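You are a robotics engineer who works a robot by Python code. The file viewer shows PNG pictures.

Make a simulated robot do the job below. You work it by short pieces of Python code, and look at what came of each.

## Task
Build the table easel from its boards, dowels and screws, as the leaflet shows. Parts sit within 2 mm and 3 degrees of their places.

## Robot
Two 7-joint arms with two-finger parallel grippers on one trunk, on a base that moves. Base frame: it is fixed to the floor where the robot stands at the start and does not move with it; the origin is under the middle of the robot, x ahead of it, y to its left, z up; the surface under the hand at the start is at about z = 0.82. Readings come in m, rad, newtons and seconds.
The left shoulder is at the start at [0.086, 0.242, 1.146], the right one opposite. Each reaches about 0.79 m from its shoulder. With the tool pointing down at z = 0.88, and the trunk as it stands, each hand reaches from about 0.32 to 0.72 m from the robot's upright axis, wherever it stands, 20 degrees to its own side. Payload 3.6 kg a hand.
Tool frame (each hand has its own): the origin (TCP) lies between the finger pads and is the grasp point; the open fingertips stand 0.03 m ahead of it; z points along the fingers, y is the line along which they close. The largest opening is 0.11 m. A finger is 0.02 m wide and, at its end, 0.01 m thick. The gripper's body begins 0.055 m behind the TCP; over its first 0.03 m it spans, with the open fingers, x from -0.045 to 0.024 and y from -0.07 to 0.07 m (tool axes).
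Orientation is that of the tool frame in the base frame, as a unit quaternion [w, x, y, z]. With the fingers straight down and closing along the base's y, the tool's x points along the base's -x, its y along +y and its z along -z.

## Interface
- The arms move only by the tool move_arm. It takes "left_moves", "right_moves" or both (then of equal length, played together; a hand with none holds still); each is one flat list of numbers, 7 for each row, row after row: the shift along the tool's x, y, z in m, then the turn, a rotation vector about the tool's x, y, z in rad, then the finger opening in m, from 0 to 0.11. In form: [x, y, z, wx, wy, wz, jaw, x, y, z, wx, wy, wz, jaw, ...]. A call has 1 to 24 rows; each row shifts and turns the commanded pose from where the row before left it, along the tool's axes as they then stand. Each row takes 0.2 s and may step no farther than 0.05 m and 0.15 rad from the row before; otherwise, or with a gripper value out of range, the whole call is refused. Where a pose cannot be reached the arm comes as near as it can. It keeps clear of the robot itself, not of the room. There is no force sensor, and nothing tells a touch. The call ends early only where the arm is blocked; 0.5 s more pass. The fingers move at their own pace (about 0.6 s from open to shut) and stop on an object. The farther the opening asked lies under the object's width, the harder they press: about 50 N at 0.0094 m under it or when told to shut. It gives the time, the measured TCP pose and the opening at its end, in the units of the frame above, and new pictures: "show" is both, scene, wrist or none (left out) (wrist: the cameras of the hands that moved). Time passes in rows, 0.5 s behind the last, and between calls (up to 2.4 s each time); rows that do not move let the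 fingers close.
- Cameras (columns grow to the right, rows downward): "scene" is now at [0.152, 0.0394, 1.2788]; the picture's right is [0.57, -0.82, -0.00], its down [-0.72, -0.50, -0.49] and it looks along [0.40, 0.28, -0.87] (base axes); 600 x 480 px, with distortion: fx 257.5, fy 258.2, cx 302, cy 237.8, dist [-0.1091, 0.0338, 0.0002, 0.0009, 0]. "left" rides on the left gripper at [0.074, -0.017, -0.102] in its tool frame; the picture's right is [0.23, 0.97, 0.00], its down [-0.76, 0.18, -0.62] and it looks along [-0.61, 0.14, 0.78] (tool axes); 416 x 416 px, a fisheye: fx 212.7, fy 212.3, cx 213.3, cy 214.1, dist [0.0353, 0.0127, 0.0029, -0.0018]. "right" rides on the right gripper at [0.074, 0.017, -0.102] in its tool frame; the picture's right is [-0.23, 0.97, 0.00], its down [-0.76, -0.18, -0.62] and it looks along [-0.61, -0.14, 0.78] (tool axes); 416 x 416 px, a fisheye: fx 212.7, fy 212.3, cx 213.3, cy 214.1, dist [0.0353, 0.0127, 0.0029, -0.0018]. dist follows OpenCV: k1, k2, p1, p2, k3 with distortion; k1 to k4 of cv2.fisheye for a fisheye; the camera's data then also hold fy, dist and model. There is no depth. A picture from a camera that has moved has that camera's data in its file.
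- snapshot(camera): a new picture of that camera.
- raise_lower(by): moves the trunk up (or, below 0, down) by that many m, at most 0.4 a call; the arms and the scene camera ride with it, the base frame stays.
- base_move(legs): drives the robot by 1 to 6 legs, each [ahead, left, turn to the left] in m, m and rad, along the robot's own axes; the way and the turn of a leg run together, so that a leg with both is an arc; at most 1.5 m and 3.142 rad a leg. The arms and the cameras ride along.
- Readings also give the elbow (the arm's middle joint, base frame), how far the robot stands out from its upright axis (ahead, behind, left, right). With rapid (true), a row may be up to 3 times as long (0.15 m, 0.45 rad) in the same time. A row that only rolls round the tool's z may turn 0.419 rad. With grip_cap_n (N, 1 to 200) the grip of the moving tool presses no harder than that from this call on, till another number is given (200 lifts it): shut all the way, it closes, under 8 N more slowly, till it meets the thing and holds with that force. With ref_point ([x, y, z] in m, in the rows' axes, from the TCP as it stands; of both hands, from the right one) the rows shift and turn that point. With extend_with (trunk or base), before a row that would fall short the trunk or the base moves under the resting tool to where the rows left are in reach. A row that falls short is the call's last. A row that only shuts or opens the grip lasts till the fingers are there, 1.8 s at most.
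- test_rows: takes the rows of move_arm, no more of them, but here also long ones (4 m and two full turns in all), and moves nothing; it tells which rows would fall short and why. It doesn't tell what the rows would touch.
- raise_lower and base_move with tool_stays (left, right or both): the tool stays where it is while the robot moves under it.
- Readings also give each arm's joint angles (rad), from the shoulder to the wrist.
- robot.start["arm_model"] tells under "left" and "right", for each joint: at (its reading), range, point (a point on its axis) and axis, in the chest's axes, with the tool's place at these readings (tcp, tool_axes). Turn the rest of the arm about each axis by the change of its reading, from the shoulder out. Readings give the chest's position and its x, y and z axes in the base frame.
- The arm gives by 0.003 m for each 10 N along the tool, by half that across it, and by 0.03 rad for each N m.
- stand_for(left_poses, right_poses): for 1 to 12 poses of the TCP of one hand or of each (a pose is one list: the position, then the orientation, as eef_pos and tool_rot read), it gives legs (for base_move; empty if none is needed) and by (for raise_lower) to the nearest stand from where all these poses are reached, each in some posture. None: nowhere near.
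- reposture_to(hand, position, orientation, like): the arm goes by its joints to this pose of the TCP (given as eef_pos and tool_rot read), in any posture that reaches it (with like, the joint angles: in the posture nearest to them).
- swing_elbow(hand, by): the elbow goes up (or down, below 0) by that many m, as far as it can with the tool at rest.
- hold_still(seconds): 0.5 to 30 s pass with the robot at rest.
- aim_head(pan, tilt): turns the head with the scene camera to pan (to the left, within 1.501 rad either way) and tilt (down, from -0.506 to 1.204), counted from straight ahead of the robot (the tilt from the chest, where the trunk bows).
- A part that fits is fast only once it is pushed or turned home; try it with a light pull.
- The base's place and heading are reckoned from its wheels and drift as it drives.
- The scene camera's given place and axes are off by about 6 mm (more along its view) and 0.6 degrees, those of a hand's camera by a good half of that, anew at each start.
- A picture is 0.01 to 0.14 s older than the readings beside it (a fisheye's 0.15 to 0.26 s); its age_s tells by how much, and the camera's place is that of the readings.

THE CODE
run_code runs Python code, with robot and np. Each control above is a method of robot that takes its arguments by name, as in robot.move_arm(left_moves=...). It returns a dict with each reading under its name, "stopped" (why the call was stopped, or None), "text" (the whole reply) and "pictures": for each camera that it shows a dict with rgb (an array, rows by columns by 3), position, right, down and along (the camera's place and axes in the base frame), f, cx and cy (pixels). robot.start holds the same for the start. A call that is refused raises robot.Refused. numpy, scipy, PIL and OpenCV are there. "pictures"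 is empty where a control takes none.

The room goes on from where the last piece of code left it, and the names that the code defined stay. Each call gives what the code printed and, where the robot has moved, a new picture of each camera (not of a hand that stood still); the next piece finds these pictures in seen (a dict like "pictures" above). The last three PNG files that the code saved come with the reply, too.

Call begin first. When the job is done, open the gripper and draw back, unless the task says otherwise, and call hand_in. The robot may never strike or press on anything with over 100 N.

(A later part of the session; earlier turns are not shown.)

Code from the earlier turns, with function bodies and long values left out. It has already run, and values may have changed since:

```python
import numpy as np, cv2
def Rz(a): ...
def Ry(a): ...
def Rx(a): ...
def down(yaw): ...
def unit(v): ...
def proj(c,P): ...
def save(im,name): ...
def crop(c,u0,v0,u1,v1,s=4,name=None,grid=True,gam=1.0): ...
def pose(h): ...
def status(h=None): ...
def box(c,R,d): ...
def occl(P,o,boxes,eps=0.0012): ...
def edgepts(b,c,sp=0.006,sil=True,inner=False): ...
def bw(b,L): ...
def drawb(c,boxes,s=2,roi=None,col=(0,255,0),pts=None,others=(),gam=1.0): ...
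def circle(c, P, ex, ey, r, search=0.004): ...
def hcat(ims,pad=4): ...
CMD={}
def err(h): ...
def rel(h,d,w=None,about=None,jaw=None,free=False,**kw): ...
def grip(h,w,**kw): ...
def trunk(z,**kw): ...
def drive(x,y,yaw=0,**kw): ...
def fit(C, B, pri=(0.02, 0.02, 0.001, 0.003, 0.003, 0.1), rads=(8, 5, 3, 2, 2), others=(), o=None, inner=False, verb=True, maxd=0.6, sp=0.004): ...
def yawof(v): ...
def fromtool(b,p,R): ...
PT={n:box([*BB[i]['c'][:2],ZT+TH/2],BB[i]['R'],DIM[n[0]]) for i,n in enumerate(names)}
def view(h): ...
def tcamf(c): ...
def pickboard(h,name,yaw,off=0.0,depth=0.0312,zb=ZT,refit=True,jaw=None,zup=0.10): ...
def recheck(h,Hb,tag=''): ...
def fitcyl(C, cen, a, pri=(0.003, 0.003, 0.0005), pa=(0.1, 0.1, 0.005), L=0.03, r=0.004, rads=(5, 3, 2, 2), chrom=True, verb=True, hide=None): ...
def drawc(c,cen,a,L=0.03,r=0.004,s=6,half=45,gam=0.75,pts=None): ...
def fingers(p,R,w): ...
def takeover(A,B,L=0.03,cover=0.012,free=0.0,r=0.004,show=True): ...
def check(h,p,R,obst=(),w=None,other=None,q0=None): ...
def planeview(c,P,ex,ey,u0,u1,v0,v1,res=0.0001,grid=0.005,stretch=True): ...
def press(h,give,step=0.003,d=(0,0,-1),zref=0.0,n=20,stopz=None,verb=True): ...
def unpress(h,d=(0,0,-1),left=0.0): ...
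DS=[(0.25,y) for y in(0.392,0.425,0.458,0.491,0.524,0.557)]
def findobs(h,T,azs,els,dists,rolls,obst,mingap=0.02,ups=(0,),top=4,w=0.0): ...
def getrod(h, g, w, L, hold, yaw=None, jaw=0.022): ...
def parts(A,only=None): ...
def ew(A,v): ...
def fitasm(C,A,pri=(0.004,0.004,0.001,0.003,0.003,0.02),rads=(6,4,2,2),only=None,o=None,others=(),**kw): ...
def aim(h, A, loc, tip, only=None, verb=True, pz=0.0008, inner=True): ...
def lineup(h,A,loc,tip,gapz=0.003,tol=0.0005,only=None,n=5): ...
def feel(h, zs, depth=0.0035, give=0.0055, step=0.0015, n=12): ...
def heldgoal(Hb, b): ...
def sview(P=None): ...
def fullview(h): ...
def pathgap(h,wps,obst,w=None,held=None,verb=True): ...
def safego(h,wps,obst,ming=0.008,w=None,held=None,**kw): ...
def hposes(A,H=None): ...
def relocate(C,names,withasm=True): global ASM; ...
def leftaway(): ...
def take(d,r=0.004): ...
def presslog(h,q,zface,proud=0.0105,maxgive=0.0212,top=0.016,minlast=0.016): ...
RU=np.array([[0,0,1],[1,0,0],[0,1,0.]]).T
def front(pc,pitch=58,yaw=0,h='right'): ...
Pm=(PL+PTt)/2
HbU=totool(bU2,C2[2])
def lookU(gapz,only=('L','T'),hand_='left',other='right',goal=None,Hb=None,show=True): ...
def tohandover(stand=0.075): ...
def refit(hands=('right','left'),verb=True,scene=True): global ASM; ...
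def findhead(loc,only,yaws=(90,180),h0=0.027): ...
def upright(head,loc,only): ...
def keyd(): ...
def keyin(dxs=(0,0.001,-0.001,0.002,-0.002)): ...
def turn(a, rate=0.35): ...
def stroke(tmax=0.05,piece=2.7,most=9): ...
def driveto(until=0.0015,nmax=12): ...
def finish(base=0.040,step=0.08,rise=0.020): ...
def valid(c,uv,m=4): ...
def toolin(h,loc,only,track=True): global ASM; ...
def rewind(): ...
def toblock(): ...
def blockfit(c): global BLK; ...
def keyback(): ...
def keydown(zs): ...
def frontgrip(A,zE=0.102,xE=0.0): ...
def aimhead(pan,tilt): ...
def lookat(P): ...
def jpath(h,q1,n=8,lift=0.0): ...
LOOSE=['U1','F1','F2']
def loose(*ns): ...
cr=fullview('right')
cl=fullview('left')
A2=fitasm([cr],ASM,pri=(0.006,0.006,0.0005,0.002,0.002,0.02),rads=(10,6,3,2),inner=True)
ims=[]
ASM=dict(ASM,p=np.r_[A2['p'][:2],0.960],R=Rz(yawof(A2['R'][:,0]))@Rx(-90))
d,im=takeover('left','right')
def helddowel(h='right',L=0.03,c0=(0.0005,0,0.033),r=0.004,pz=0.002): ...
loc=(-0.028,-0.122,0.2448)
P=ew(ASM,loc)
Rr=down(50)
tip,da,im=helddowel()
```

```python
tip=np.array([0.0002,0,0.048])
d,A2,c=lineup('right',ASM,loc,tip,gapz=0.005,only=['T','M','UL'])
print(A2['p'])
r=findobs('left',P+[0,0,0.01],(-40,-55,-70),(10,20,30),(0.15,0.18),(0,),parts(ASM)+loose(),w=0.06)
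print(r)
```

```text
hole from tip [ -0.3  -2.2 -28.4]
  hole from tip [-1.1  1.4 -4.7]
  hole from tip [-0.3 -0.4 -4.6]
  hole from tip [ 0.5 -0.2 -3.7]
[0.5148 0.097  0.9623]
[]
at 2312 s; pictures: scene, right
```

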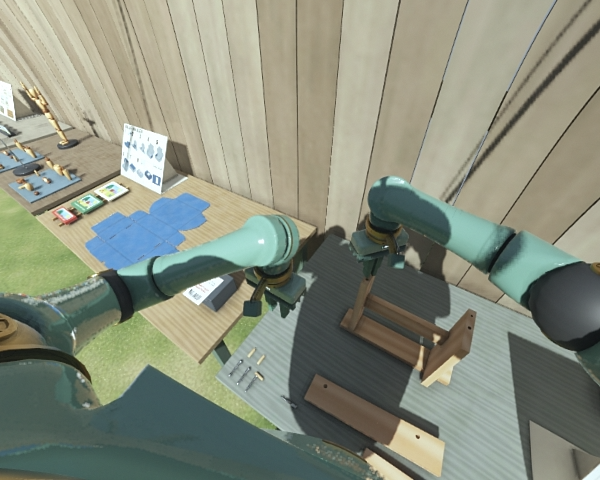

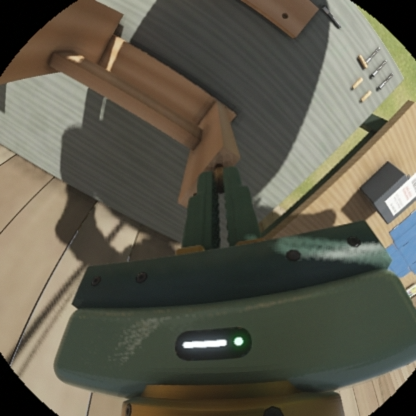

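```python
r=findobs('left',P+[0,0,0.01],(-45,-60,-75,-90),(15,25,35),(0.17,0.2,0.23),(0,-30,30),parts(ASM)+loose(),w=0.03)
for x in r: print(x)
```

```text
(np.float64(-0.06), -75, 15, 0.23, -30, 0, np.float64(0.027), array([ 0.7,  0.2, -0.1,  1. ,  2.2, -1.9, -0.4]))
(np.float64(-0.06), -75, 15, 0.23, -30, 0, np.float64(0.027), array([ 0.7,  0.2, -0.1,  1. ,  2.2, -1.9, -0.4]))
at 2312 s; pictures: none, as the robot has not moved
```

```python
def lineup2(h,loc,tip,gapz=0.003,tol=0.0005,only=None,n=5,pz=0.0005):
    for i in range(n+1):
        d,A,c=aim(h,ASM,loc,tip,only,verb=False,pz=pz); print('  hole from tip',(d*1e3).round(1),'z %.1f'%((ew(A,loc)-ew(ASM,loc))[2]*1e3))
        if (np.hypot(d[0],d[1])<tol and abs(d[2]+gapz)<0.002) or i==n: break
        rel(h,(d[0]*0.85,d[1]*0.85,(d[2]+gapz)*(abs(d[2]+gapz)>0.001)),step=0.015,hold=2)
    return d,A,c
d,A2,c=lineup2('right',loc,tip,gapz=0.004,only=['T','M','UL'])
zface=1.082; zs=zface+tip[2]
ok=feel('right',zs); print(ok,err('right'))
c=view('right'); save(crop(c,180,130,260,220,8,gam=0.6),'a.png')
```

```text
hole from tip [ 0.8  0.1 -5. ] z 0.6
  hole from tip [ 0.5 -0.  -6.3] z 0.7
  hole from tip [-0.7  0.5 -3.2] z 0.5
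  hole from tip [ 0.1 -0.6 -3.8] z 1.0
  hole from tip [ 0.2 -0.2 -4.2] z 0.6
  depth/give -2.8/1.1 -0.6/0.4 0.8/0.5 2.6/0.2 2.8/1.5 4.8/1.0
True (array([0.0012, 0.0007, 0.001 ]), array([-0.0012, -0.0003, -0.0011]))
at 2318 s; pictures: scene, right, a.png
```

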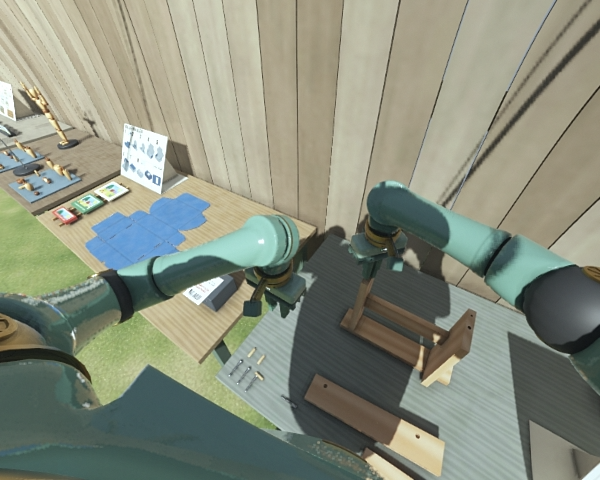

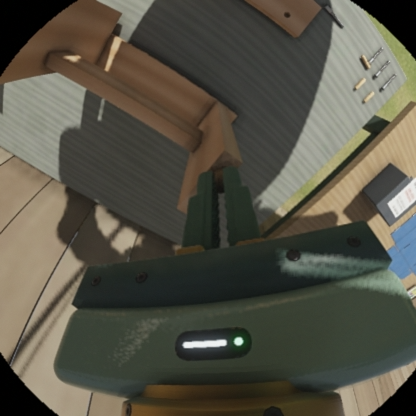

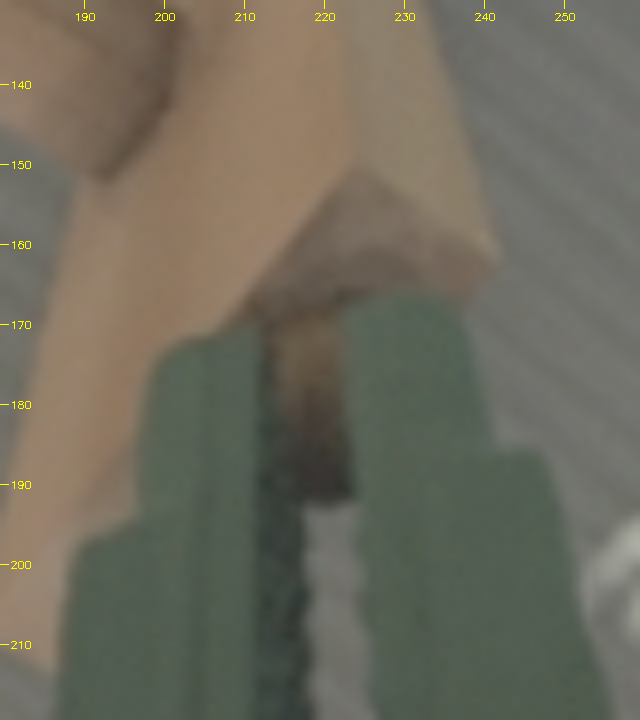

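```python
def drivedowel2(h,zface,zs,yoff=0.0045):
    press(h,0.009,step=0.0025,zref=zs,stopz=-0.0095); unpress(h)
    e=err(h)[0]; xy=CMD[h][0]+e*0.7
    grip(h,0.02); rel(h,(0,0,zface+0.03+0.030-CMD[h][0][2]),step=0.015,hold=0); grip(h,0.0)
    q=xy+CMD[h][1][:,1]*yoff; presslog(h,q,zface,top=0.025); return q
qT=drivedowel2('right',zface,zs)
cr=fullview('right'); cs=sview(P)
A2=fitasm([cr],ASM,pri=(0.003,0.003,0.0005,0.004,0.004,0.01),rads=(6,4,2,2),inner=True); print(A2['p'],yawof(A2['R'][:,0]))
u,v=proj(cs,P)[0].astype(int); save(crop(cs,u-40,v-40,u+40,v+40,8,gam=0.7),'a.png')
```

```text
(z,give) -5.4/2.9 -4.8/6.0 -7.9/5.4 -8.9/6.9 -9.2/9.1 lat [-0.2  1.8]
  proud/give 22.1/0.1 19.8/0.8 19.7/3.7 19.6/6.6 19.2/9.2 17.8/10.8 16.3/12.3 15.4/12.9 15.1/14.1 13.8/14.3 14.4/16.4 11.6/15.1 11.7/16.7 11.3/17.8 10.9/18.9 10.3/19.8 lat [0.6 1.2] [ -2. -13.   2.] w 0.0 end 10.3
  fit n 482/630 med 0.25 in 0.79 e [-1.  -1.2  0.8 -4.  -2.4 -4. ] sd [0.1 0.2 0.4 1.6 1.2 1.2]
[0.5158 0.0963 0.9613] -0.3605458958962995
at 2337 s; pictures: scene, right, a.png
```

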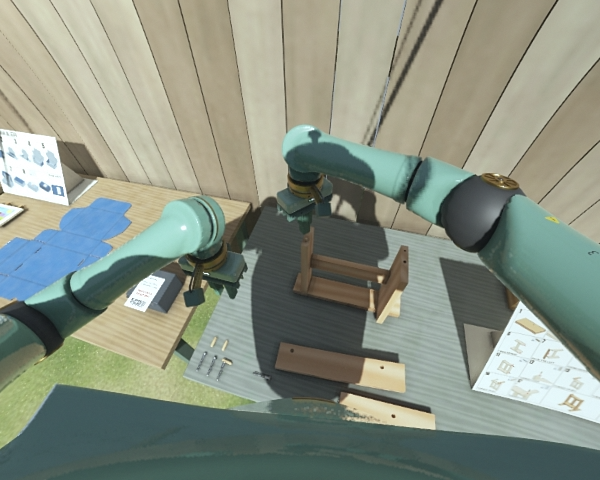

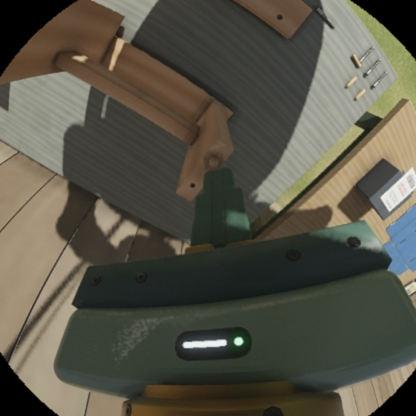

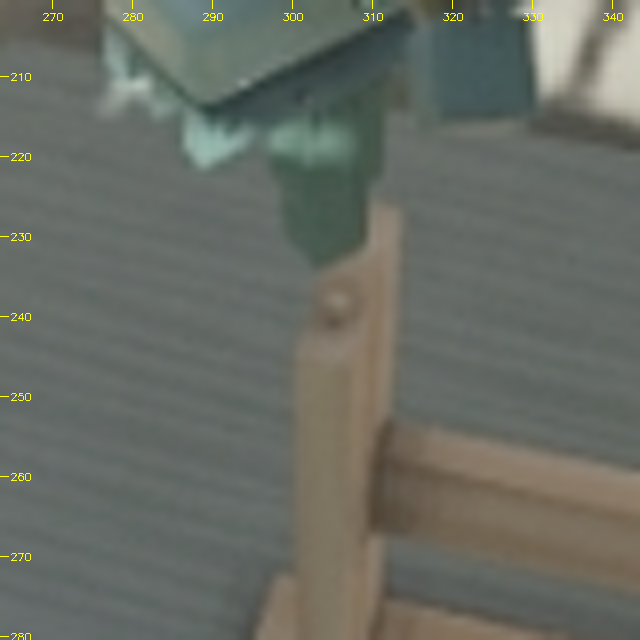

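```python
ASM=dict(ASM,p=np.r_[0.5*(A2['p'][:2]+ASM['p'][:2]),0.960],R=Rz(-0.25)@Rx(-90))
safego('right',[((0.45,0.20,1.25),down(35),0.024)],parts(ASM)+loose())
im=getrod('left',DS[4],0,0.03,-0.015); save(im,'rod.png')
tohandover(); d,im=takeover('left','right'); save(im,'a.png')
```

```text
path: parts 0.052 other hand 0.099 table 0.314 arm 0.118 ik 0.0000 [ 1.57  0.47 -1.58  1.69  2.16 -1.89  1.39]
 rod [0.2512 0.522  0.824 ] 1.0 0.24
  cyl n 50 med 0.52 c [251.2 521.9 824.1] a [1.    0.023 0.   ]
 picked; off by [-1.4  0.4  0.6] width 0.0063
  path: parts 0.133 other hand 0.088 table 0.059 arm 0.174 ik 0.0000 [ 0.48  0.17 -0.42  1.95  1.8  -2.14  0.06]
  cyl n 44 med 0.25 c [-0.7  0.8 61.2] a [ 0.008 -0.02   1.   ]
 shift [-0.8  1.1 28.2]
at 2353 s; pictures: scene, right, left, rod.png, a.png
```

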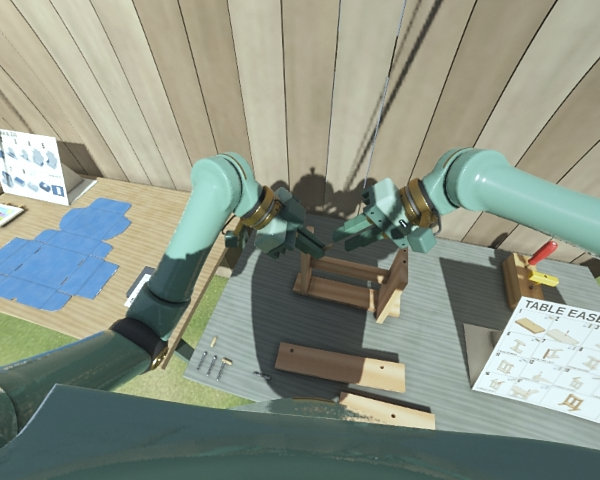

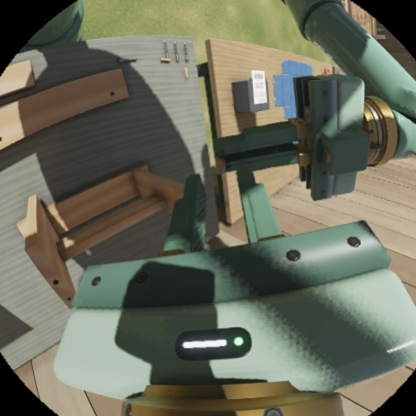

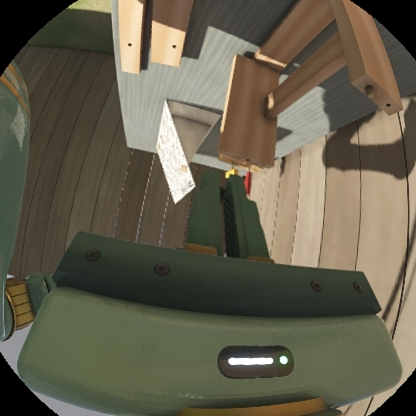

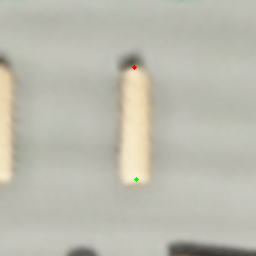

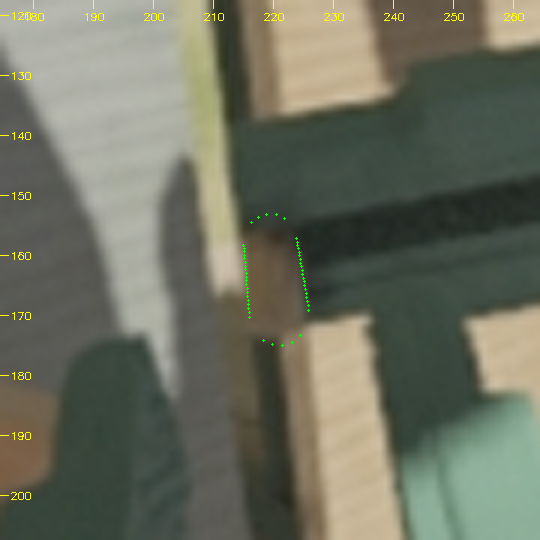

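```python
pA,RA=pose('left'); pB,RB=pose('right'); print('by readings',((pA+RA@np.array([-0.015,0,0.0265])-pB)@RB*1e3).round(1))
take(d)
leftaway()
loc=(-0.028,-0.122,0); P=ew(ASM,loc); Rr=down(35)
safego('right',[((0.43,0.22,1.22),Rr),((P[0],P[1]+0.05,1.2),Rr)],parts(ASM),step=0.03,hold=2)
tip,da,im=helddowel(); print(tip); save(im,'a.png')
safego('right',[(P+[0,0,0.047+0.02],Rr)],parts(ASM),step=0.03,hold=2)
tip=np.array([0.5*(tip[0]+0.0005),0,0.5*(tip[2]+0.048)])
d,A2,c=lineup2('right',loc,tip,gapz=0.004,only=['L','M','UL'])
save(crop(c,180,130,260,220,8,gam=0.6),'b.png')
```

```text
by readings [ 0.3  1.1 61.5]
 taken 0.0059
  path: parts 0.166 other hand 0.046 table 0.270 arm 0.169 ik 0.0000 [ 0.51  0.66 -0.76  2.12  1.83 -2.47  1.78]
  path: parts 0.091 other hand 0.136 table 0.350 arm 0.179 ik 0.0000 [ 1.5   0.57 -1.63  1.61  2.04 -1.77  1.15]
  cyl n 13 med 0.33 c [ 2.1 -0.3 32. ] a [ 0.034 -0.     0.999]
[ 0.0026 -0.0003  0.047 ]
  path: parts 0.037 other hand 0.250 table 0.299 arm 0.207 ik 0.0000 [ 1.39  0.69 -1.64  1.64  1.91 -1.66  1.02]
  hole from tip [ -0.    1.3 -19.2] z 0.1
  hole from tip [-0.2  0.2 -4.1] z 0.3
at 2368 s; pictures: scene, right, left, a.png, b.png
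```

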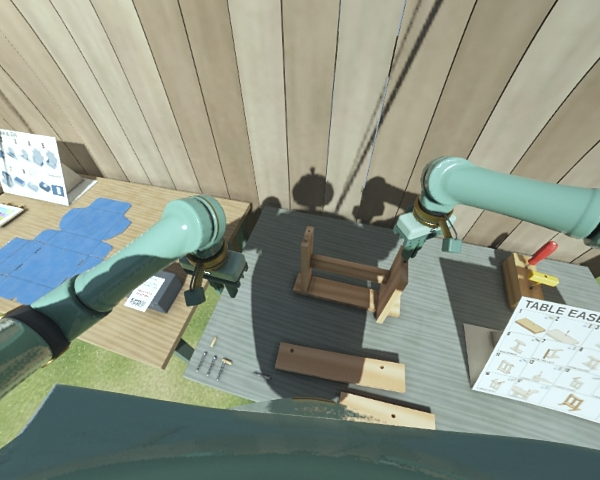

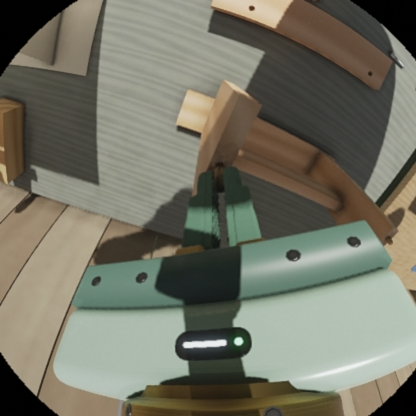

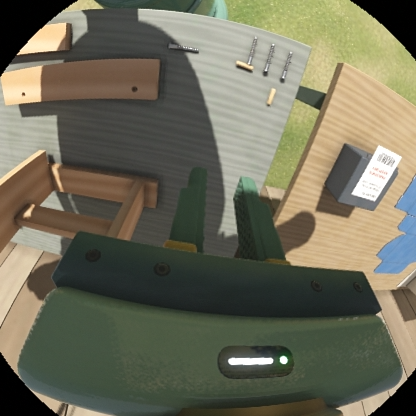

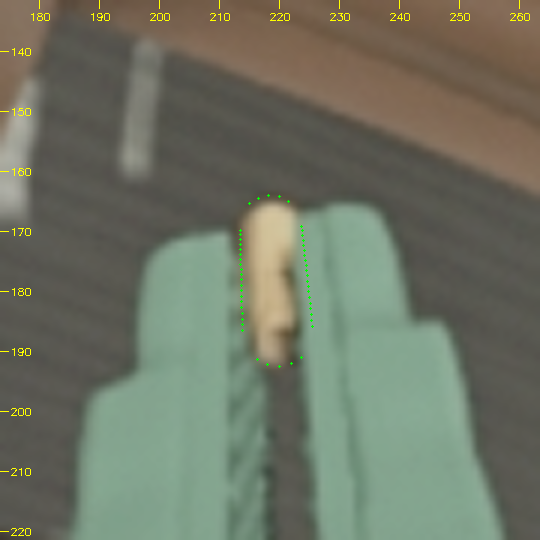

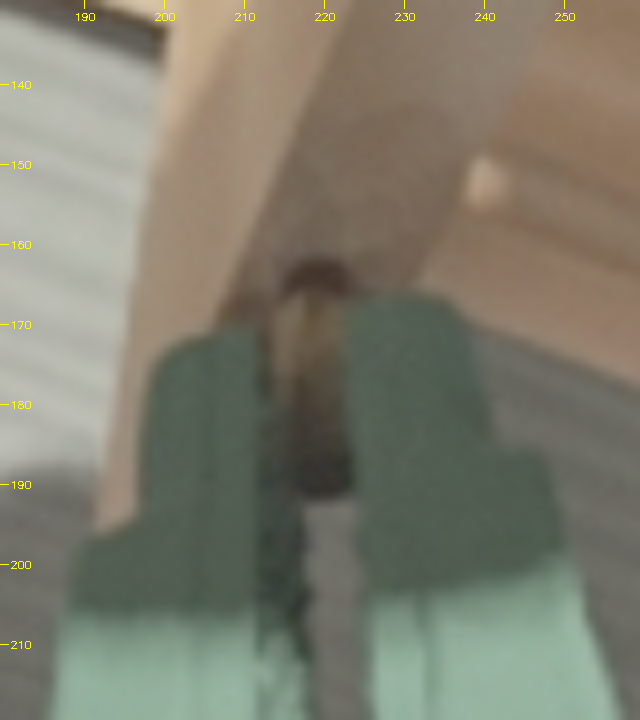

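```python
zs=zface+tip[2]
ok=feel('right',zs); print(ok,err('right'))
if ok:
    qL=drivedowel2('right',zface,zs)
    cr=fullview('right'); cs=sview(P)
    A2=fitasm([cr],ASM,pri=(0.003,0.003,0.0005,0.004,0.004,0.01),rads=(6,4,2,2),inner=True); print(A2['p'],yawof(A2['R'][:,0]))
    u,v=proj(cs,P)[0].astype(int); save(crop(cs,u-40,v-40,u+40,v+40,8,gam=0.7),'a.png')
```

```text
depth/give -3.4/0.6 -1.4/0.1 -0.2/0.4 0.6/1.1 3.6/-0.4
True (array([-0.0007, -0.0011, -0.0004]), array([-0.0003,  0.0024,  0.001 ]))
  (z,give) -3.6/2.1 -4.1/4.1 -7.0/3.7 -7.5/5.7 -9.1/6.6 -11.0/7.2 lat [-2.1 -1.4]
  proud/give 22.3/0.3 20.2/1.2 20.0/4.0 19.9/6.9 18.2/8.2 18.8/11.8 17.4/13.4 16.0/13.5 14.5/13.5 14.1/14.6 13.6/15.6 12.8/16.3 11.7/16.7 12.5/19.0 10.3/18.3 lat [-1.   0.2] [ -0. -14.   1.] w 0.0002 end 10.3
  fit n 560/647 med 0.27 in 0.79 e [ 1.2 -1.4  0.5 -1.4  1.1  0.7] sd [0.1 0.2 0.4 1.  1.2 0.9]
[0.5179 0.0955 0.9607] -0.20906247718242063
at 2388 s; pictures: scene, right, a.png
```

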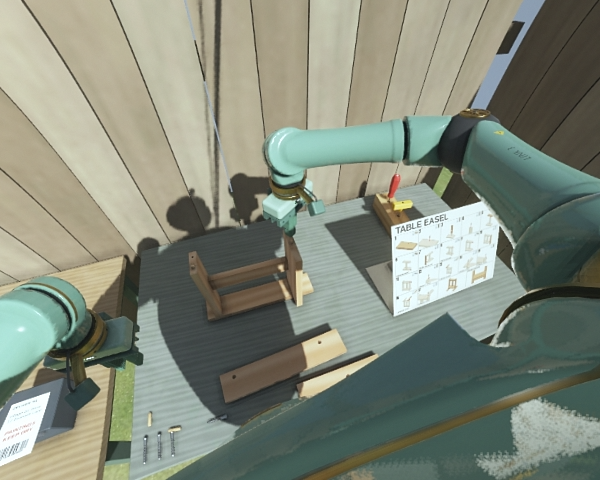

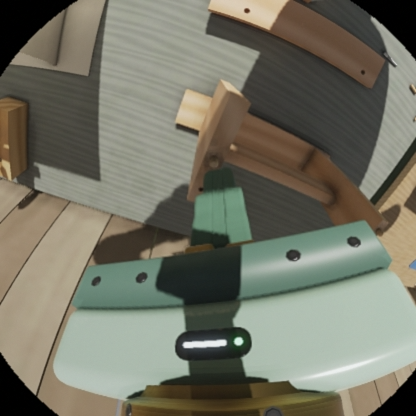

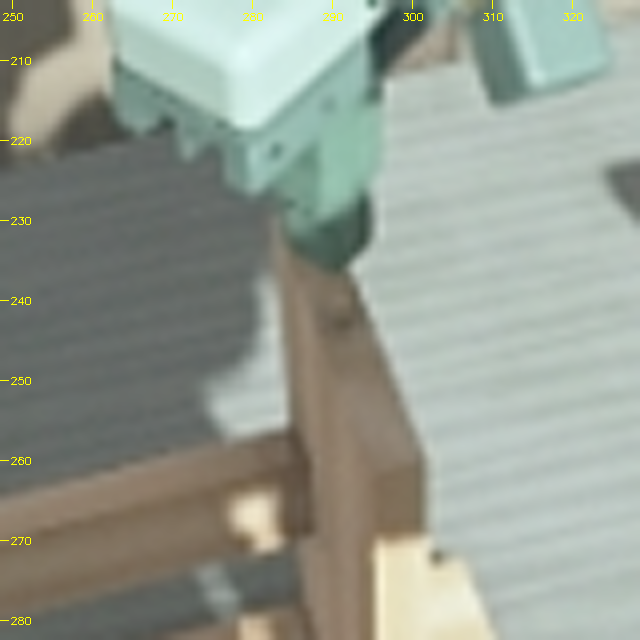

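```python
presslog('right',qL,zface,top=0.014,minlast=0.0195)
print(PT)
```

```text
proud/give 11.1/0.1 10.4/2.4 10.0/5.0 9.9/7.9 9.9/10.9 9.8/13.8 9.8/15.3 9.8/16.8 9.7/18.2 10.0/20.0 lat [-1.1 -0. ] [ -4. -14.   1.] w 0.0002 end 10.0
{'F1': {'c': array([0.2758, 0.1903, 0.829 ]), 'R': array([[ 0.0643,  0.9979,  0.    ],
       [-0.9979,  0.0643, -0.    ],
       [-0.    ,  0.    ,  1.    ]]), 'd': array([0.24 , 0.05 , 0.018])}, 'F2': {'c': array([0.1954, 0.0533, 0.829 ]), 'R': array([[ 0.0127,  0.9999,  0.    ],
       [-0.9999,  0.0127, -0.    ],
       [-0.    ,  0.    ,  1.    ]]), 'd': array([0.24 , 0.05 , 0.018])}, 'U1': {'c': array([0.2758, 0.1887, 0.847 ]), 'R': array([[ 0.0733,  0.9973,  0.    ],
       [-0.9973,  0.0733, -0.    ],
       [-0.    ,  0.    ,  1.    ]]), 'd': array([0.343, 0.068, 0.018])}}
at 2397 s; pictures: scene
```

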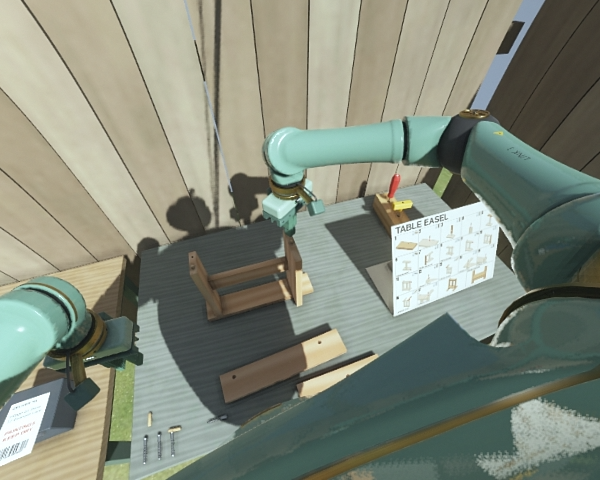

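```python
safego('right',[((0.49,0.2,1.16),down(42)),((qT[0],qT[1],1.15),down(50))],parts(ASM),step=0.035,hold=2)
presslog('right',qT,zface,top=0.014,minlast=0.0195)
print(HbU,RU,Pm)
safego('right',[((0.47,0.25,1.2),down(45)),((0.40,-0.02,1.22),down(25))],parts(ASM),step=0.035)
drive(0.005,0.19,0); trunk(1.42)
b=PT['U1']
for yaw in (-90,90):
    print(yaw); check('left',b['c']+[0,0,0.022],down(yaw),parts(ASM),0.095); check('left',ew(ASM,(-0.0109,-0.131,0.11))+[0,0,0.025],down(yaw),parts(ASM),0.068)
status()
```

```text
path: parts 0.038 other hand 0.090 table 0.300 arm 0.111 ik 0.0000 [ 1.37 -0.09 -1.6   0.91  1.94 -1.72  0.84]
  proud/give 10.3/-0.7 10.4/2.4 10.1/5.1 10.1/8.1 10.1/11.1 10.0/14.0 9.9/15.4 9.9/16.9 9.9/18.4 9.8/19.8 lat [-0.8 -0.9] [  2. -19.  -2.] w 0.0002 end 9.8
{'c': array([0.0037, 0.0005, 0.0223]), 'R': array([[-1.    ,  0.0013,  0.0051],
       [ 0.0013,  1.    ,  0.0023],
       [-0.0051,  0.0023, -1.    ]]), 'd': array([0.343, 0.068, 0.018])} [[0. 1. 0.]
 [0. 0. 1.]
 [1. 0. 0.]] [0.5239 0.1805 1.064 ]
  path: parts 0.048 other hand 0.097 table 0.310 arm 0.116 ik 0.0000 [ 1.51  1.2  -1.62  2.15  2.04 -1.8   1.25]
-90
 left q [ 0.65  0.16 -1.63  1.4   1.1  -1.51  0.28] err 0.0000 other hand 0.249 table 0.019 leaflet 0.302 arm 0.316 parts 0.099 arm 0.125
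 left q [ 1.14  0.07 -1.2   1.15  1.72 -2.05  0.07] err 0.0002 other hand 0.214 table 0.266 leaflet 0.340 arm 0.383 parts 0.091 arm 0.166
90
 left q [ 0.12 -0.04 -0.83  1.4   0.61 -1.8   2.96] err 0.0000 other hand 0.249 table 0.019 leaflet 0.241 arm 0.316 parts 0.106 arm 0.125
 left q [ 1.66  0.03 -2.12  1.15  2.25 -1.31  2.96] err 0.0003 other hand 0.180 table 0.266 leaflet 0.295 arm 0.384 parts 0.091 arm 0.196
left p [0.3436 0.385  1.0914] x [-0.986  0.168 -0.006] z [ 0.006  0.    -1.   ] w 0.0222 q [ 0.99  0.86 -1.35  2.13  1.72 -1.9   1.67] elb [0.2227 0.6467 1.2984]
right p [ 0.3633 -0.1148  1.1932] x [-0.961 -0.276 -0.001] z [ 0.002 -0.004 -1.   ] w 0.0002 q [ 1.4   1.2  -1.48  2.16  2.06 -1.87  1.28] elb [ 0.1746 -0.3344  1.3937]
t 2413.2 base [0.0083 0.1873 0.0026] chest [0.0137 0.1882 1.4188] stopped None
at 2413 s; pictures: scene, right, left
```

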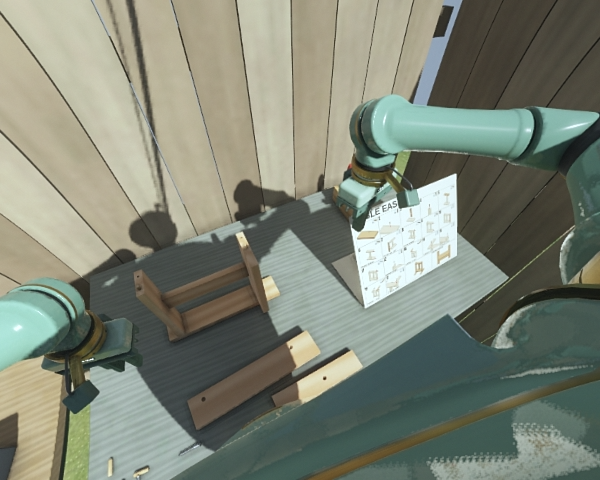

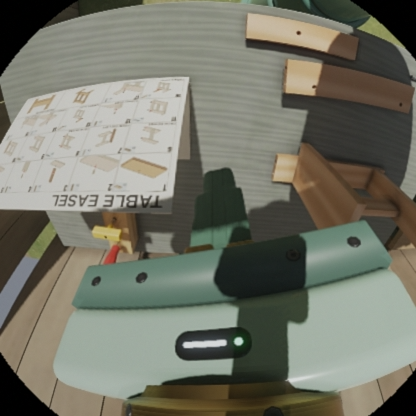

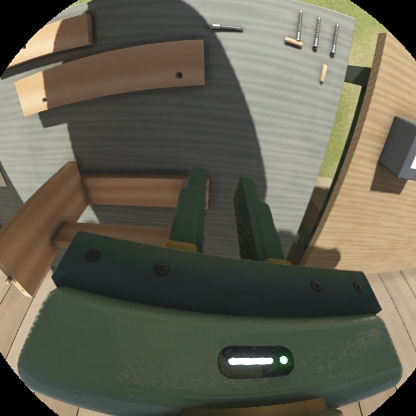

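```python
cl=fullview('left'); relocate(cl,LOOSE)
b=PT['U1']
safego('left',[((0.28,0.30,1.05),down(-50),0.096),((b['c'][0],b['c'][1],1.0),down(-86))],parts(ASM)+loose(),hold=2)
c=fullview('left'); b=fit(c,b,pri=(0.004,0.004,0.001,0.003,0.003,0.05),others=loose('F1')); PT['U1']=b
for t in (-0.1348,0.110):
    Pc=b['c']+b['R']@[t,0.017,0.009]
    if valid(c,proj(c,Pc))[0] and not occl(Pc[None],c['position'],c['G'])[0]:
        P2,sc,im=circle(c,Pc,b['R'][:,0],b['R'][:,1],0.0045,0.004); print(t,((P2-b['c'])@b['R']*1e3).round(1),sc)
save(drawb(c,[b],2,(0,0,416,416)),'a.png')
HbU=pickboard('left','U1',-86,zb=0.838,zup=0.08)
rel('left',(0,0,0.012),step=0.006,hold=2); HbU=recheck('left',HbU,'lifted'); print(err('left'))
```

```text
fit n 251/251 med 0.09 in 0.95 e [-2.  -0.8  1.6 -0.3  0.2  3.1] sd [0.1 0.3 0.5 1.9 1.9 1.1]
  path: parts 0.103 other hand 0.206 table 0.150 arm 0.156 ik 0.0000 [ 0.83  0.24 -1.57  1.84  1.44 -1.94  0.71]
  fit n 143/143 med 0.05 in 1.00 e [ 0.8  0.1  0.3  0.2 -0.  -3.9] sd [0.3 4.  0.5 2.8 3.  1.1]
-0.1348 [-137.5   17.1    9. ] 0.45785558223724365
0.11 [106.4  15.8   9. ] 0.29961660504341125
  fit n 114/114 med 0.06 in 0.99 e [-0.1 -0.   0.4  0.4 -0.1  0.9] sd [0.3 4.  0.4 2.7 3.  1.2]
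 at [0.276  0.1869 0.8684] grip 0.0674
 in hand [ 0.5 -0.4 21.5]
 in hand lifted 0.0674 [ 0.5 -0.4 21.6] turned [0. 1. 0.]
(array([ 0.0001, -0.0009,  0.0003]), array([ 0.0044,  0.0009, -0.0031]))
at 2421 s; pictures: scene, left, a.png
```

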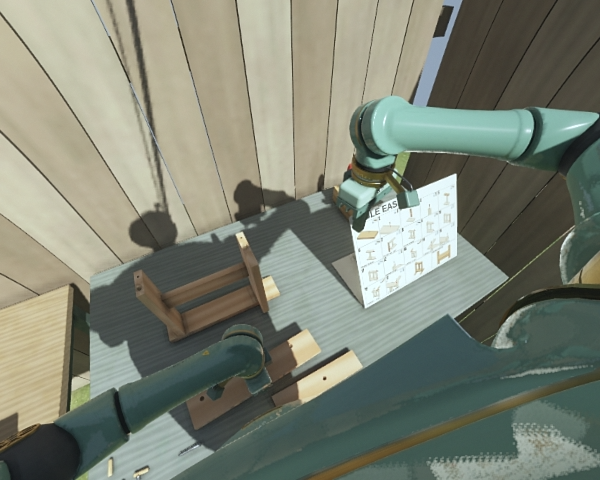

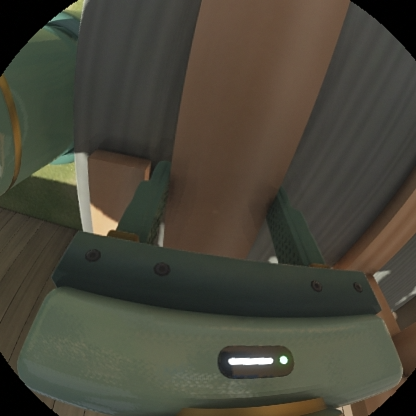

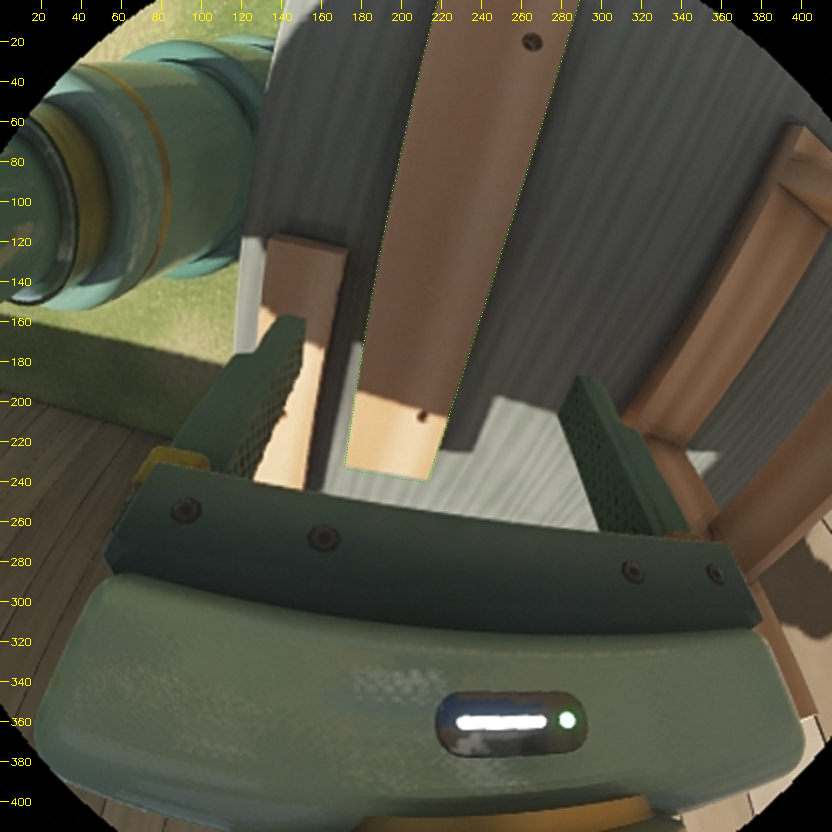

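```python
HbU=box(HbU['c']-HbU['R'][:,0]*0.003,HbU['R'],HbU['d'])
LOOSE=['F1','F2']
RUR=np.array([[0,0,-1],[1,0,0],[0,-1,0]],float).T
def URgoal(A,dz): return box(ew(A,(-0.0109,-0.131-dz,0.110)),A['R']@RUR,HbU['d'])
pg,Rg=heldgoal(HbU,URgoal(ASM,0.03)); print(pg)
p=CMD['left'][0]
safego('left',[(p+[0.01,0,0.04],None),((0.33,0.195,1.02),Rg),((0.35,0.2,pg[2]+0.005),Rg),(pg,Rg)],parts(ASM),held=[HbU],step=0.025,hold=2)
HbU=recheck('left',HbU,'carried')
pr,Rr=front((0.275,0.01,1.05),60,25)
OB=parts(ASM)+loose()+[fromtool(HbU,*pose('left'))]
check('right',pr,Rr,OB)
pathgap('right',[((0.37,-0.06,1.17),Rz(25)@Ry(-30)@down(0)),(pr,Rr)],OB)
```

```text
[0.5066 0.2034 1.1426]
  path: parts 0.030 other hand 0.137 table 0.044 arm 0.117 ik 0.0000 [ 1.23  0.09 -1.27  1.18  1.83 -2.06  0.12]
 in hand carried 0.0674 [ 3.5 -0.4 21.5] turned [-0. -1.  0.]
 right q [ 0.59  0.92 -1.44  2.16 -0.1  -1.    1.66] err 0.0000 other hand 0.139 table 0.198 leaflet 0.151 arm 0.192 parts 0.022 arm 0.178
  path: parts 0.022 other hand 0.139 table 0.198 arm 0.178 ik 0.0000 [ 0.61  0.92 -1.46  2.16 -0.11 -1.    1.67]
at 2425 s; pictures: scene, left
```

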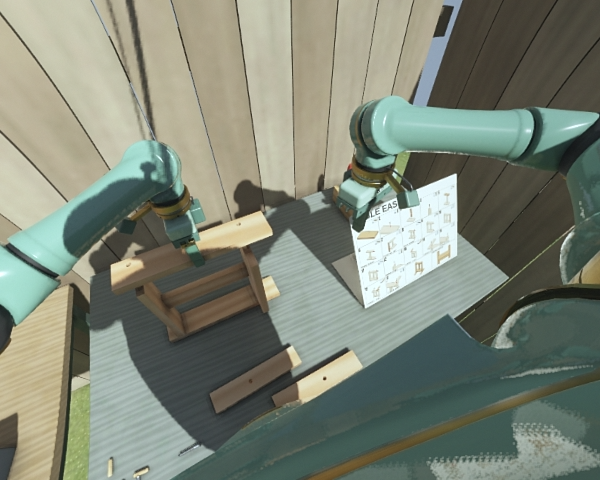

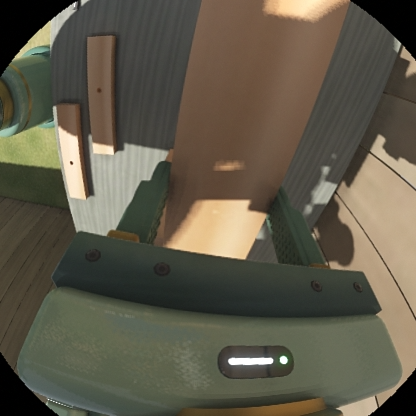

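```python
pr,Rr=front((0.268,0.0,1.05),60,22)
safego('right',[((0.37,-0.06,1.17),Rz(25)@Ry(-30)@down(0),0.06),(pr,Rr)],OB,ming=0.015,w=0.06,hold=2)
Pm=ew(ASM,(-0.028,-0.122,0.1224))
d,w,A2,bU2,C2=lookU(0.03,only=('L','T','UL'),goal=URgoal,Hb=HbU)
save(drawb(C2[0],parts(A2)+[bU2],2,(0,0,416,416),gam=0.8),'a.png')
```

```text
path: parts 0.027 other hand 0.140 table 0.198 arm 0.189 ik 0.0000 [ 0.59  0.96 -1.47  2.18 -0.13 -1.05  1.74]
  jfit v0g0:703/0.14 v1g0:2/0.01 v1g1:64/0.05 v2g0:386/0.15 v2g1:168/0.09
  to goal [0.4 2.4 0.4] turn [5.2 6.  4.5] sd [0.9 0.5 1.  4.8 6.7 4.4]
at 2428 s; pictures: scene, right, a.png
```

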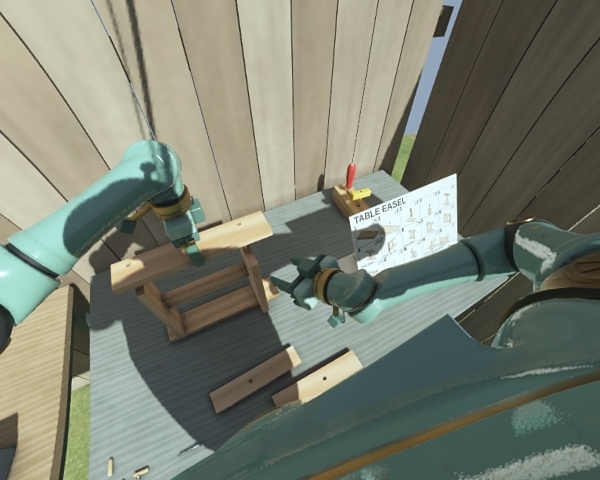

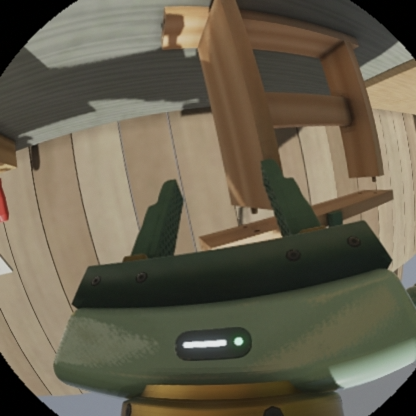

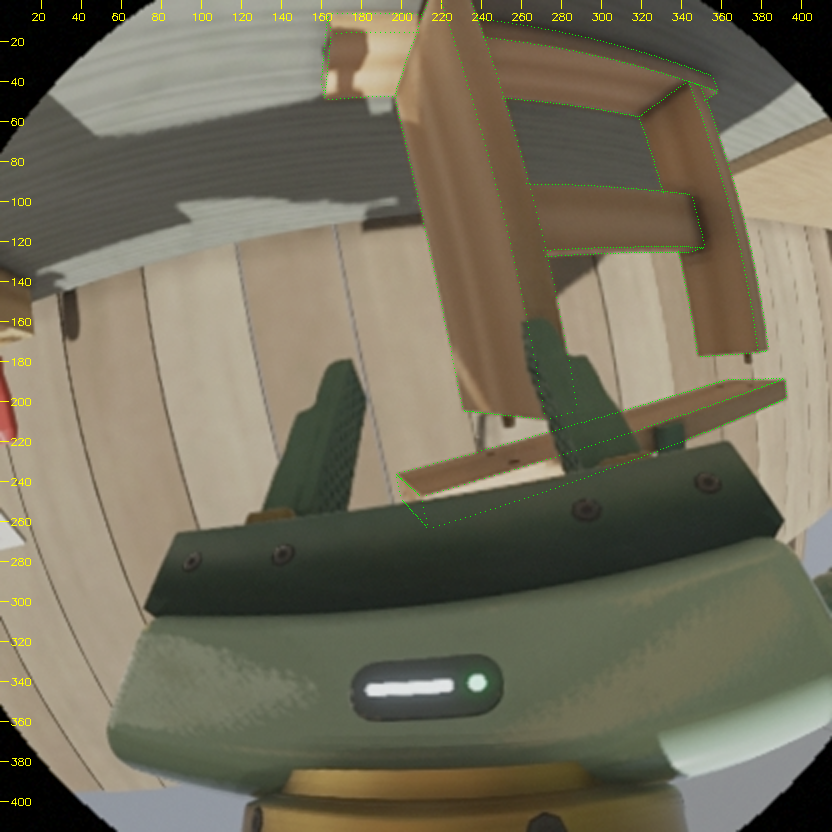

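```python
rel('left',(0.0004,0.0024,-0.014),step=0.01,hold=2)
pr,Rr=front((0.268,0.0,1.05),72,25)
OB=parts(ASM)+loose()+[fromtool(HbU,*pose('left'))]
check('right',pr,Rr,OB,0.1)
safego('right',[(pr,Rr,0.10)],OB,ming=0.012,w=0.10,hold=2)
c=fullview('right'); bU=fromtool(HbU,*pose('left'))
L,T=edgepts(bU,c,0.003,inner=True); Pp=bw(bU,L)
print(len(Pp),(~occl(Pp,c['position'],parts(ASM)+[bU])).sum(),[(~occl(Pp,c['position'],[g],-0.003)).sum() for g in c['G']],valid(c,proj(c,Pp)).sum())
d,w,A2,bU2,C2=lookU(0.016,only=('L','T','UL'),goal=URgoal,Hb=HbU)
save(drawb(C2[0],parts(A2)+[bU2],2,(0,0,416,416),gam=0.8),'a.png')
```

```text
right q [ 0.47  0.99 -1.4   2.19 -0.51 -0.94  1.88] err 0.0001 other hand 0.120 table 0.192 leaflet 0.148 arm 0.194 parts 0.040 arm 0.206
  path: parts 0.033 other hand 0.120 table 0.192 arm 0.194 ik 0.0000 [ 0.47  0.99 -1.4   2.19 -0.51 -0.95  1.88]
423 412 [np.int64(423), np.int64(423), np.int64(423), np.int64(329), np.int64(376), np.int64(398), np.int64(413), np.int64(423), np.int64(423), np.int64(423), np.int64(423), np.int64(423), np.int64(423)] 423
  jfit v0g0:486/0.09 v0g1:281/0.10 v1g1:62/0.07 v2g0:359/0.16 v2g1:171/0.12
  to goal [ 0.1 -0.1 -0. ] turn [4.2 4.9 3.6] sd [0.5 0.3 0.2 1.2 3.  2.3]
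at 2430 s; pictures: scene, right, left, a.png
```

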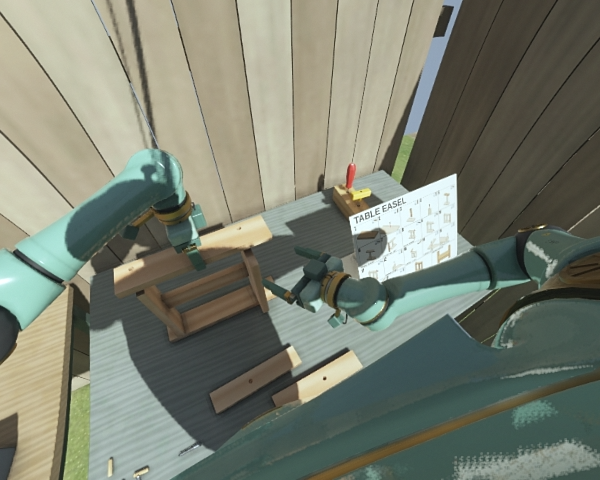

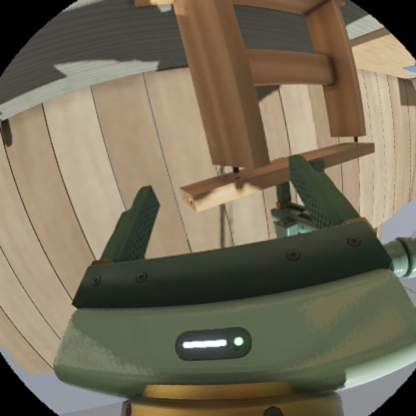

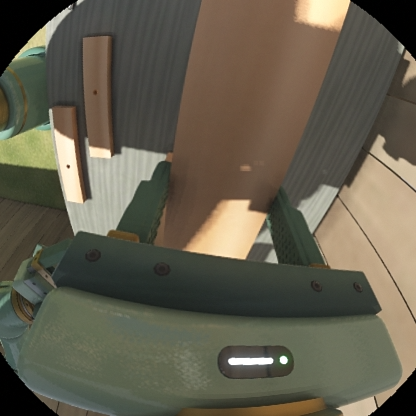

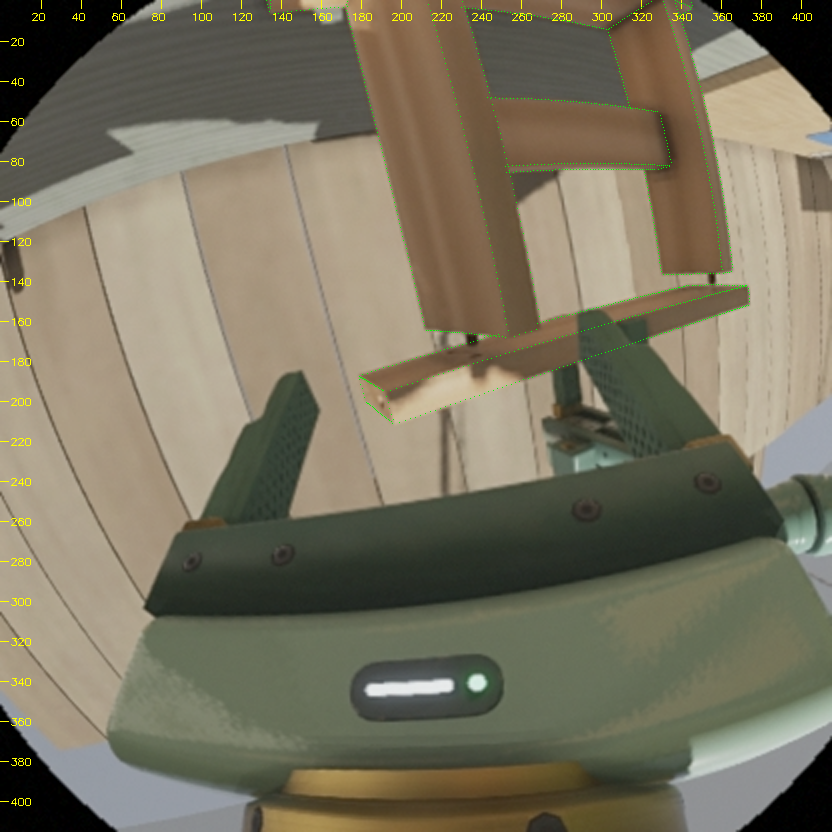

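```python
rel('left',d+[0,0,-0.003],w=w*0.9,about=Pm+[0,0,0.016],hold=3)
d,w,A2,bU2,C2=lookU(0.013,only=('L','T','UL'),goal=URgoal,Hb=HbU)
c=C2[0]; ims=[]
for zE in (0,0.2448):
    Pd=ew(A2,(-0.028,-0.122,zE)); ex=unit(np.cross(Pd-c['position'],[0,0,1])); ims.append(planeview(c,Pd,ex,(0,0,1),-0.02,0.02,-0.008,0.03,0.0001))
save(hcat(ims),'a.png')
```

```text
jfit v0g0:502/0.10 v0g1:280/0.11 v1g1:64/0.07 v2g0:360/0.15 v2g1:169/0.11
  to goal [-0.4  0.2  0.2] turn [ 0.1 -4.2  3.7] sd [0.5 0.3 0.2 1.2 3.  2.3]
at 2431 s; pictures: scene, left, a.png
```

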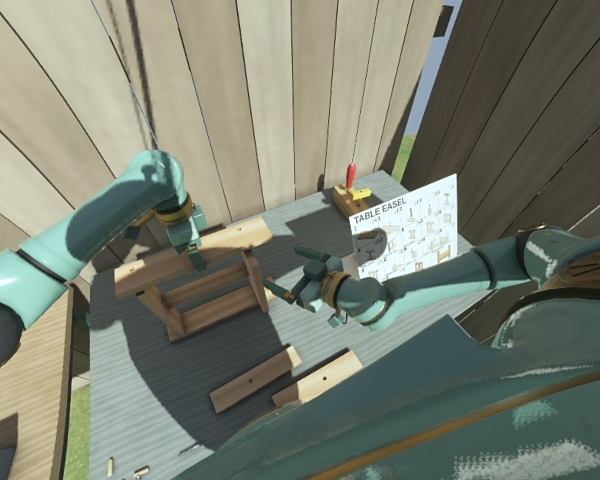

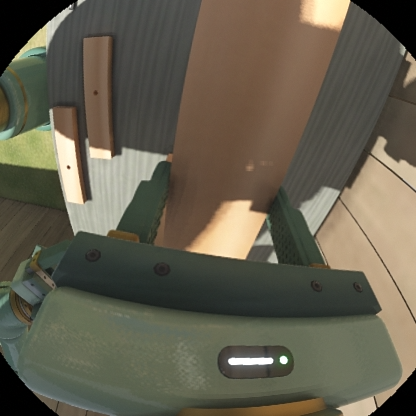

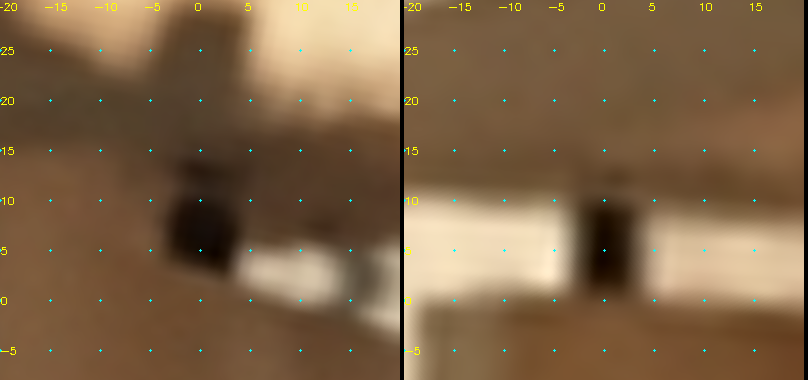

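```python
zs=pose('left')[0][2]+d[2]-0.003
rel('left',(d[0]*0.7,d[1]*0.7,0),w=(0,-0.002,0.0028),about=Pm+[0,0,0.013],hold=2)
ok=feel('left',zs,depth=0.004,give=0.005,step=0.0012); print(ok,err('left'))
d,w,A2,bU2,C2=lookU(0.0,only=('L','T','UL'),goal=URgoal,Hb=HbU)
```

```text
depth/give -3.4/1.8 -0.0/-0.4 0.4/0.4 1.9/0.1 2.2/1.0 2.4/2.0 3.8/1.8 4.1/2.7
True (array([ 0.0013, -0.001 ,  0.0027]), array([-0.0026,  0.0023, -0.0046]))
  jfit v0g0:502/0.09 v0g1:275/0.10 v1g1:60/0.05 v2g0:334/0.13 v2g1:167/0.08
  to goal [-0.4 -0.3 -6.4] turn [-0.6 -2.1  2.5] sd [0.6 0.3 0.2 1.2 3.  2.4]
at 2436 s; pictures: scene, left
```

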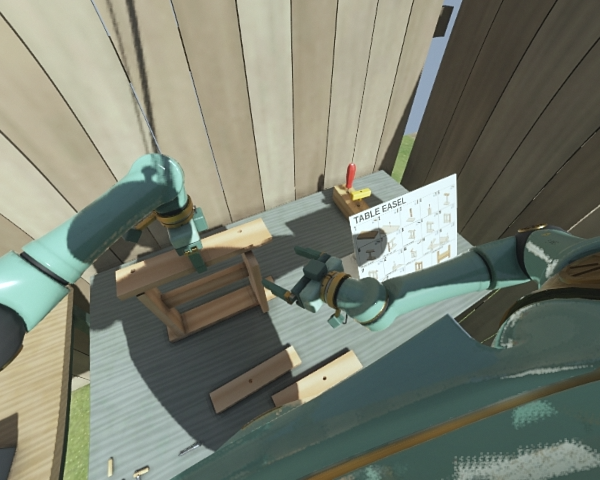

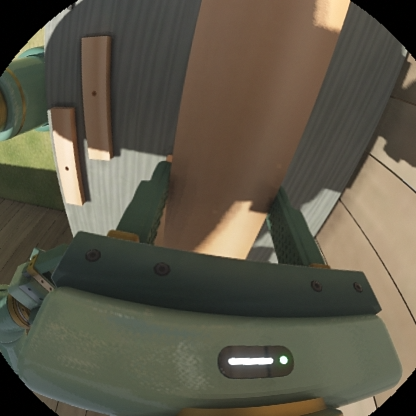

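```python
zhome=pose('left')[0][2]+d[2]
press('left',0.0165,step=0.0022,zref=zhome); print(err('left'))
unpress('left',left=0.001)
d,w,A2,bU2,C2=lookU(0.0,only=('L','T','UL'),goal=URgoal,Hb=HbU)
save(drawb(C2[0],[],4,(170,100,400,230),gam=0.8),'a.png')
```

```text
(z,give) 7.0/5.5 5.3/6.0 4.9/7.8 2.8/7.9 3.0/10.3 2.9/12.4 2.3/14.0 1.1/15.0 0.6/16.5 lat [ 0.8 -1.2]
(array([ 0.0008, -0.0012,  0.0165]), array([ 0.0009, -0.0026, -0.0062]))
  jfit v0g0:457/0.10 v0g1:235/0.07 v1g1:62/0.06 v2g0:328/0.13 v2g1:165/0.11
  to goal [-0.9 -0.4 -0.2] turn [-1.2  2.1  2.1] sd [0.6 0.3 0.2 1.3 3.2 2.4]
at 2442 s; pictures: scene, left, a.png
```

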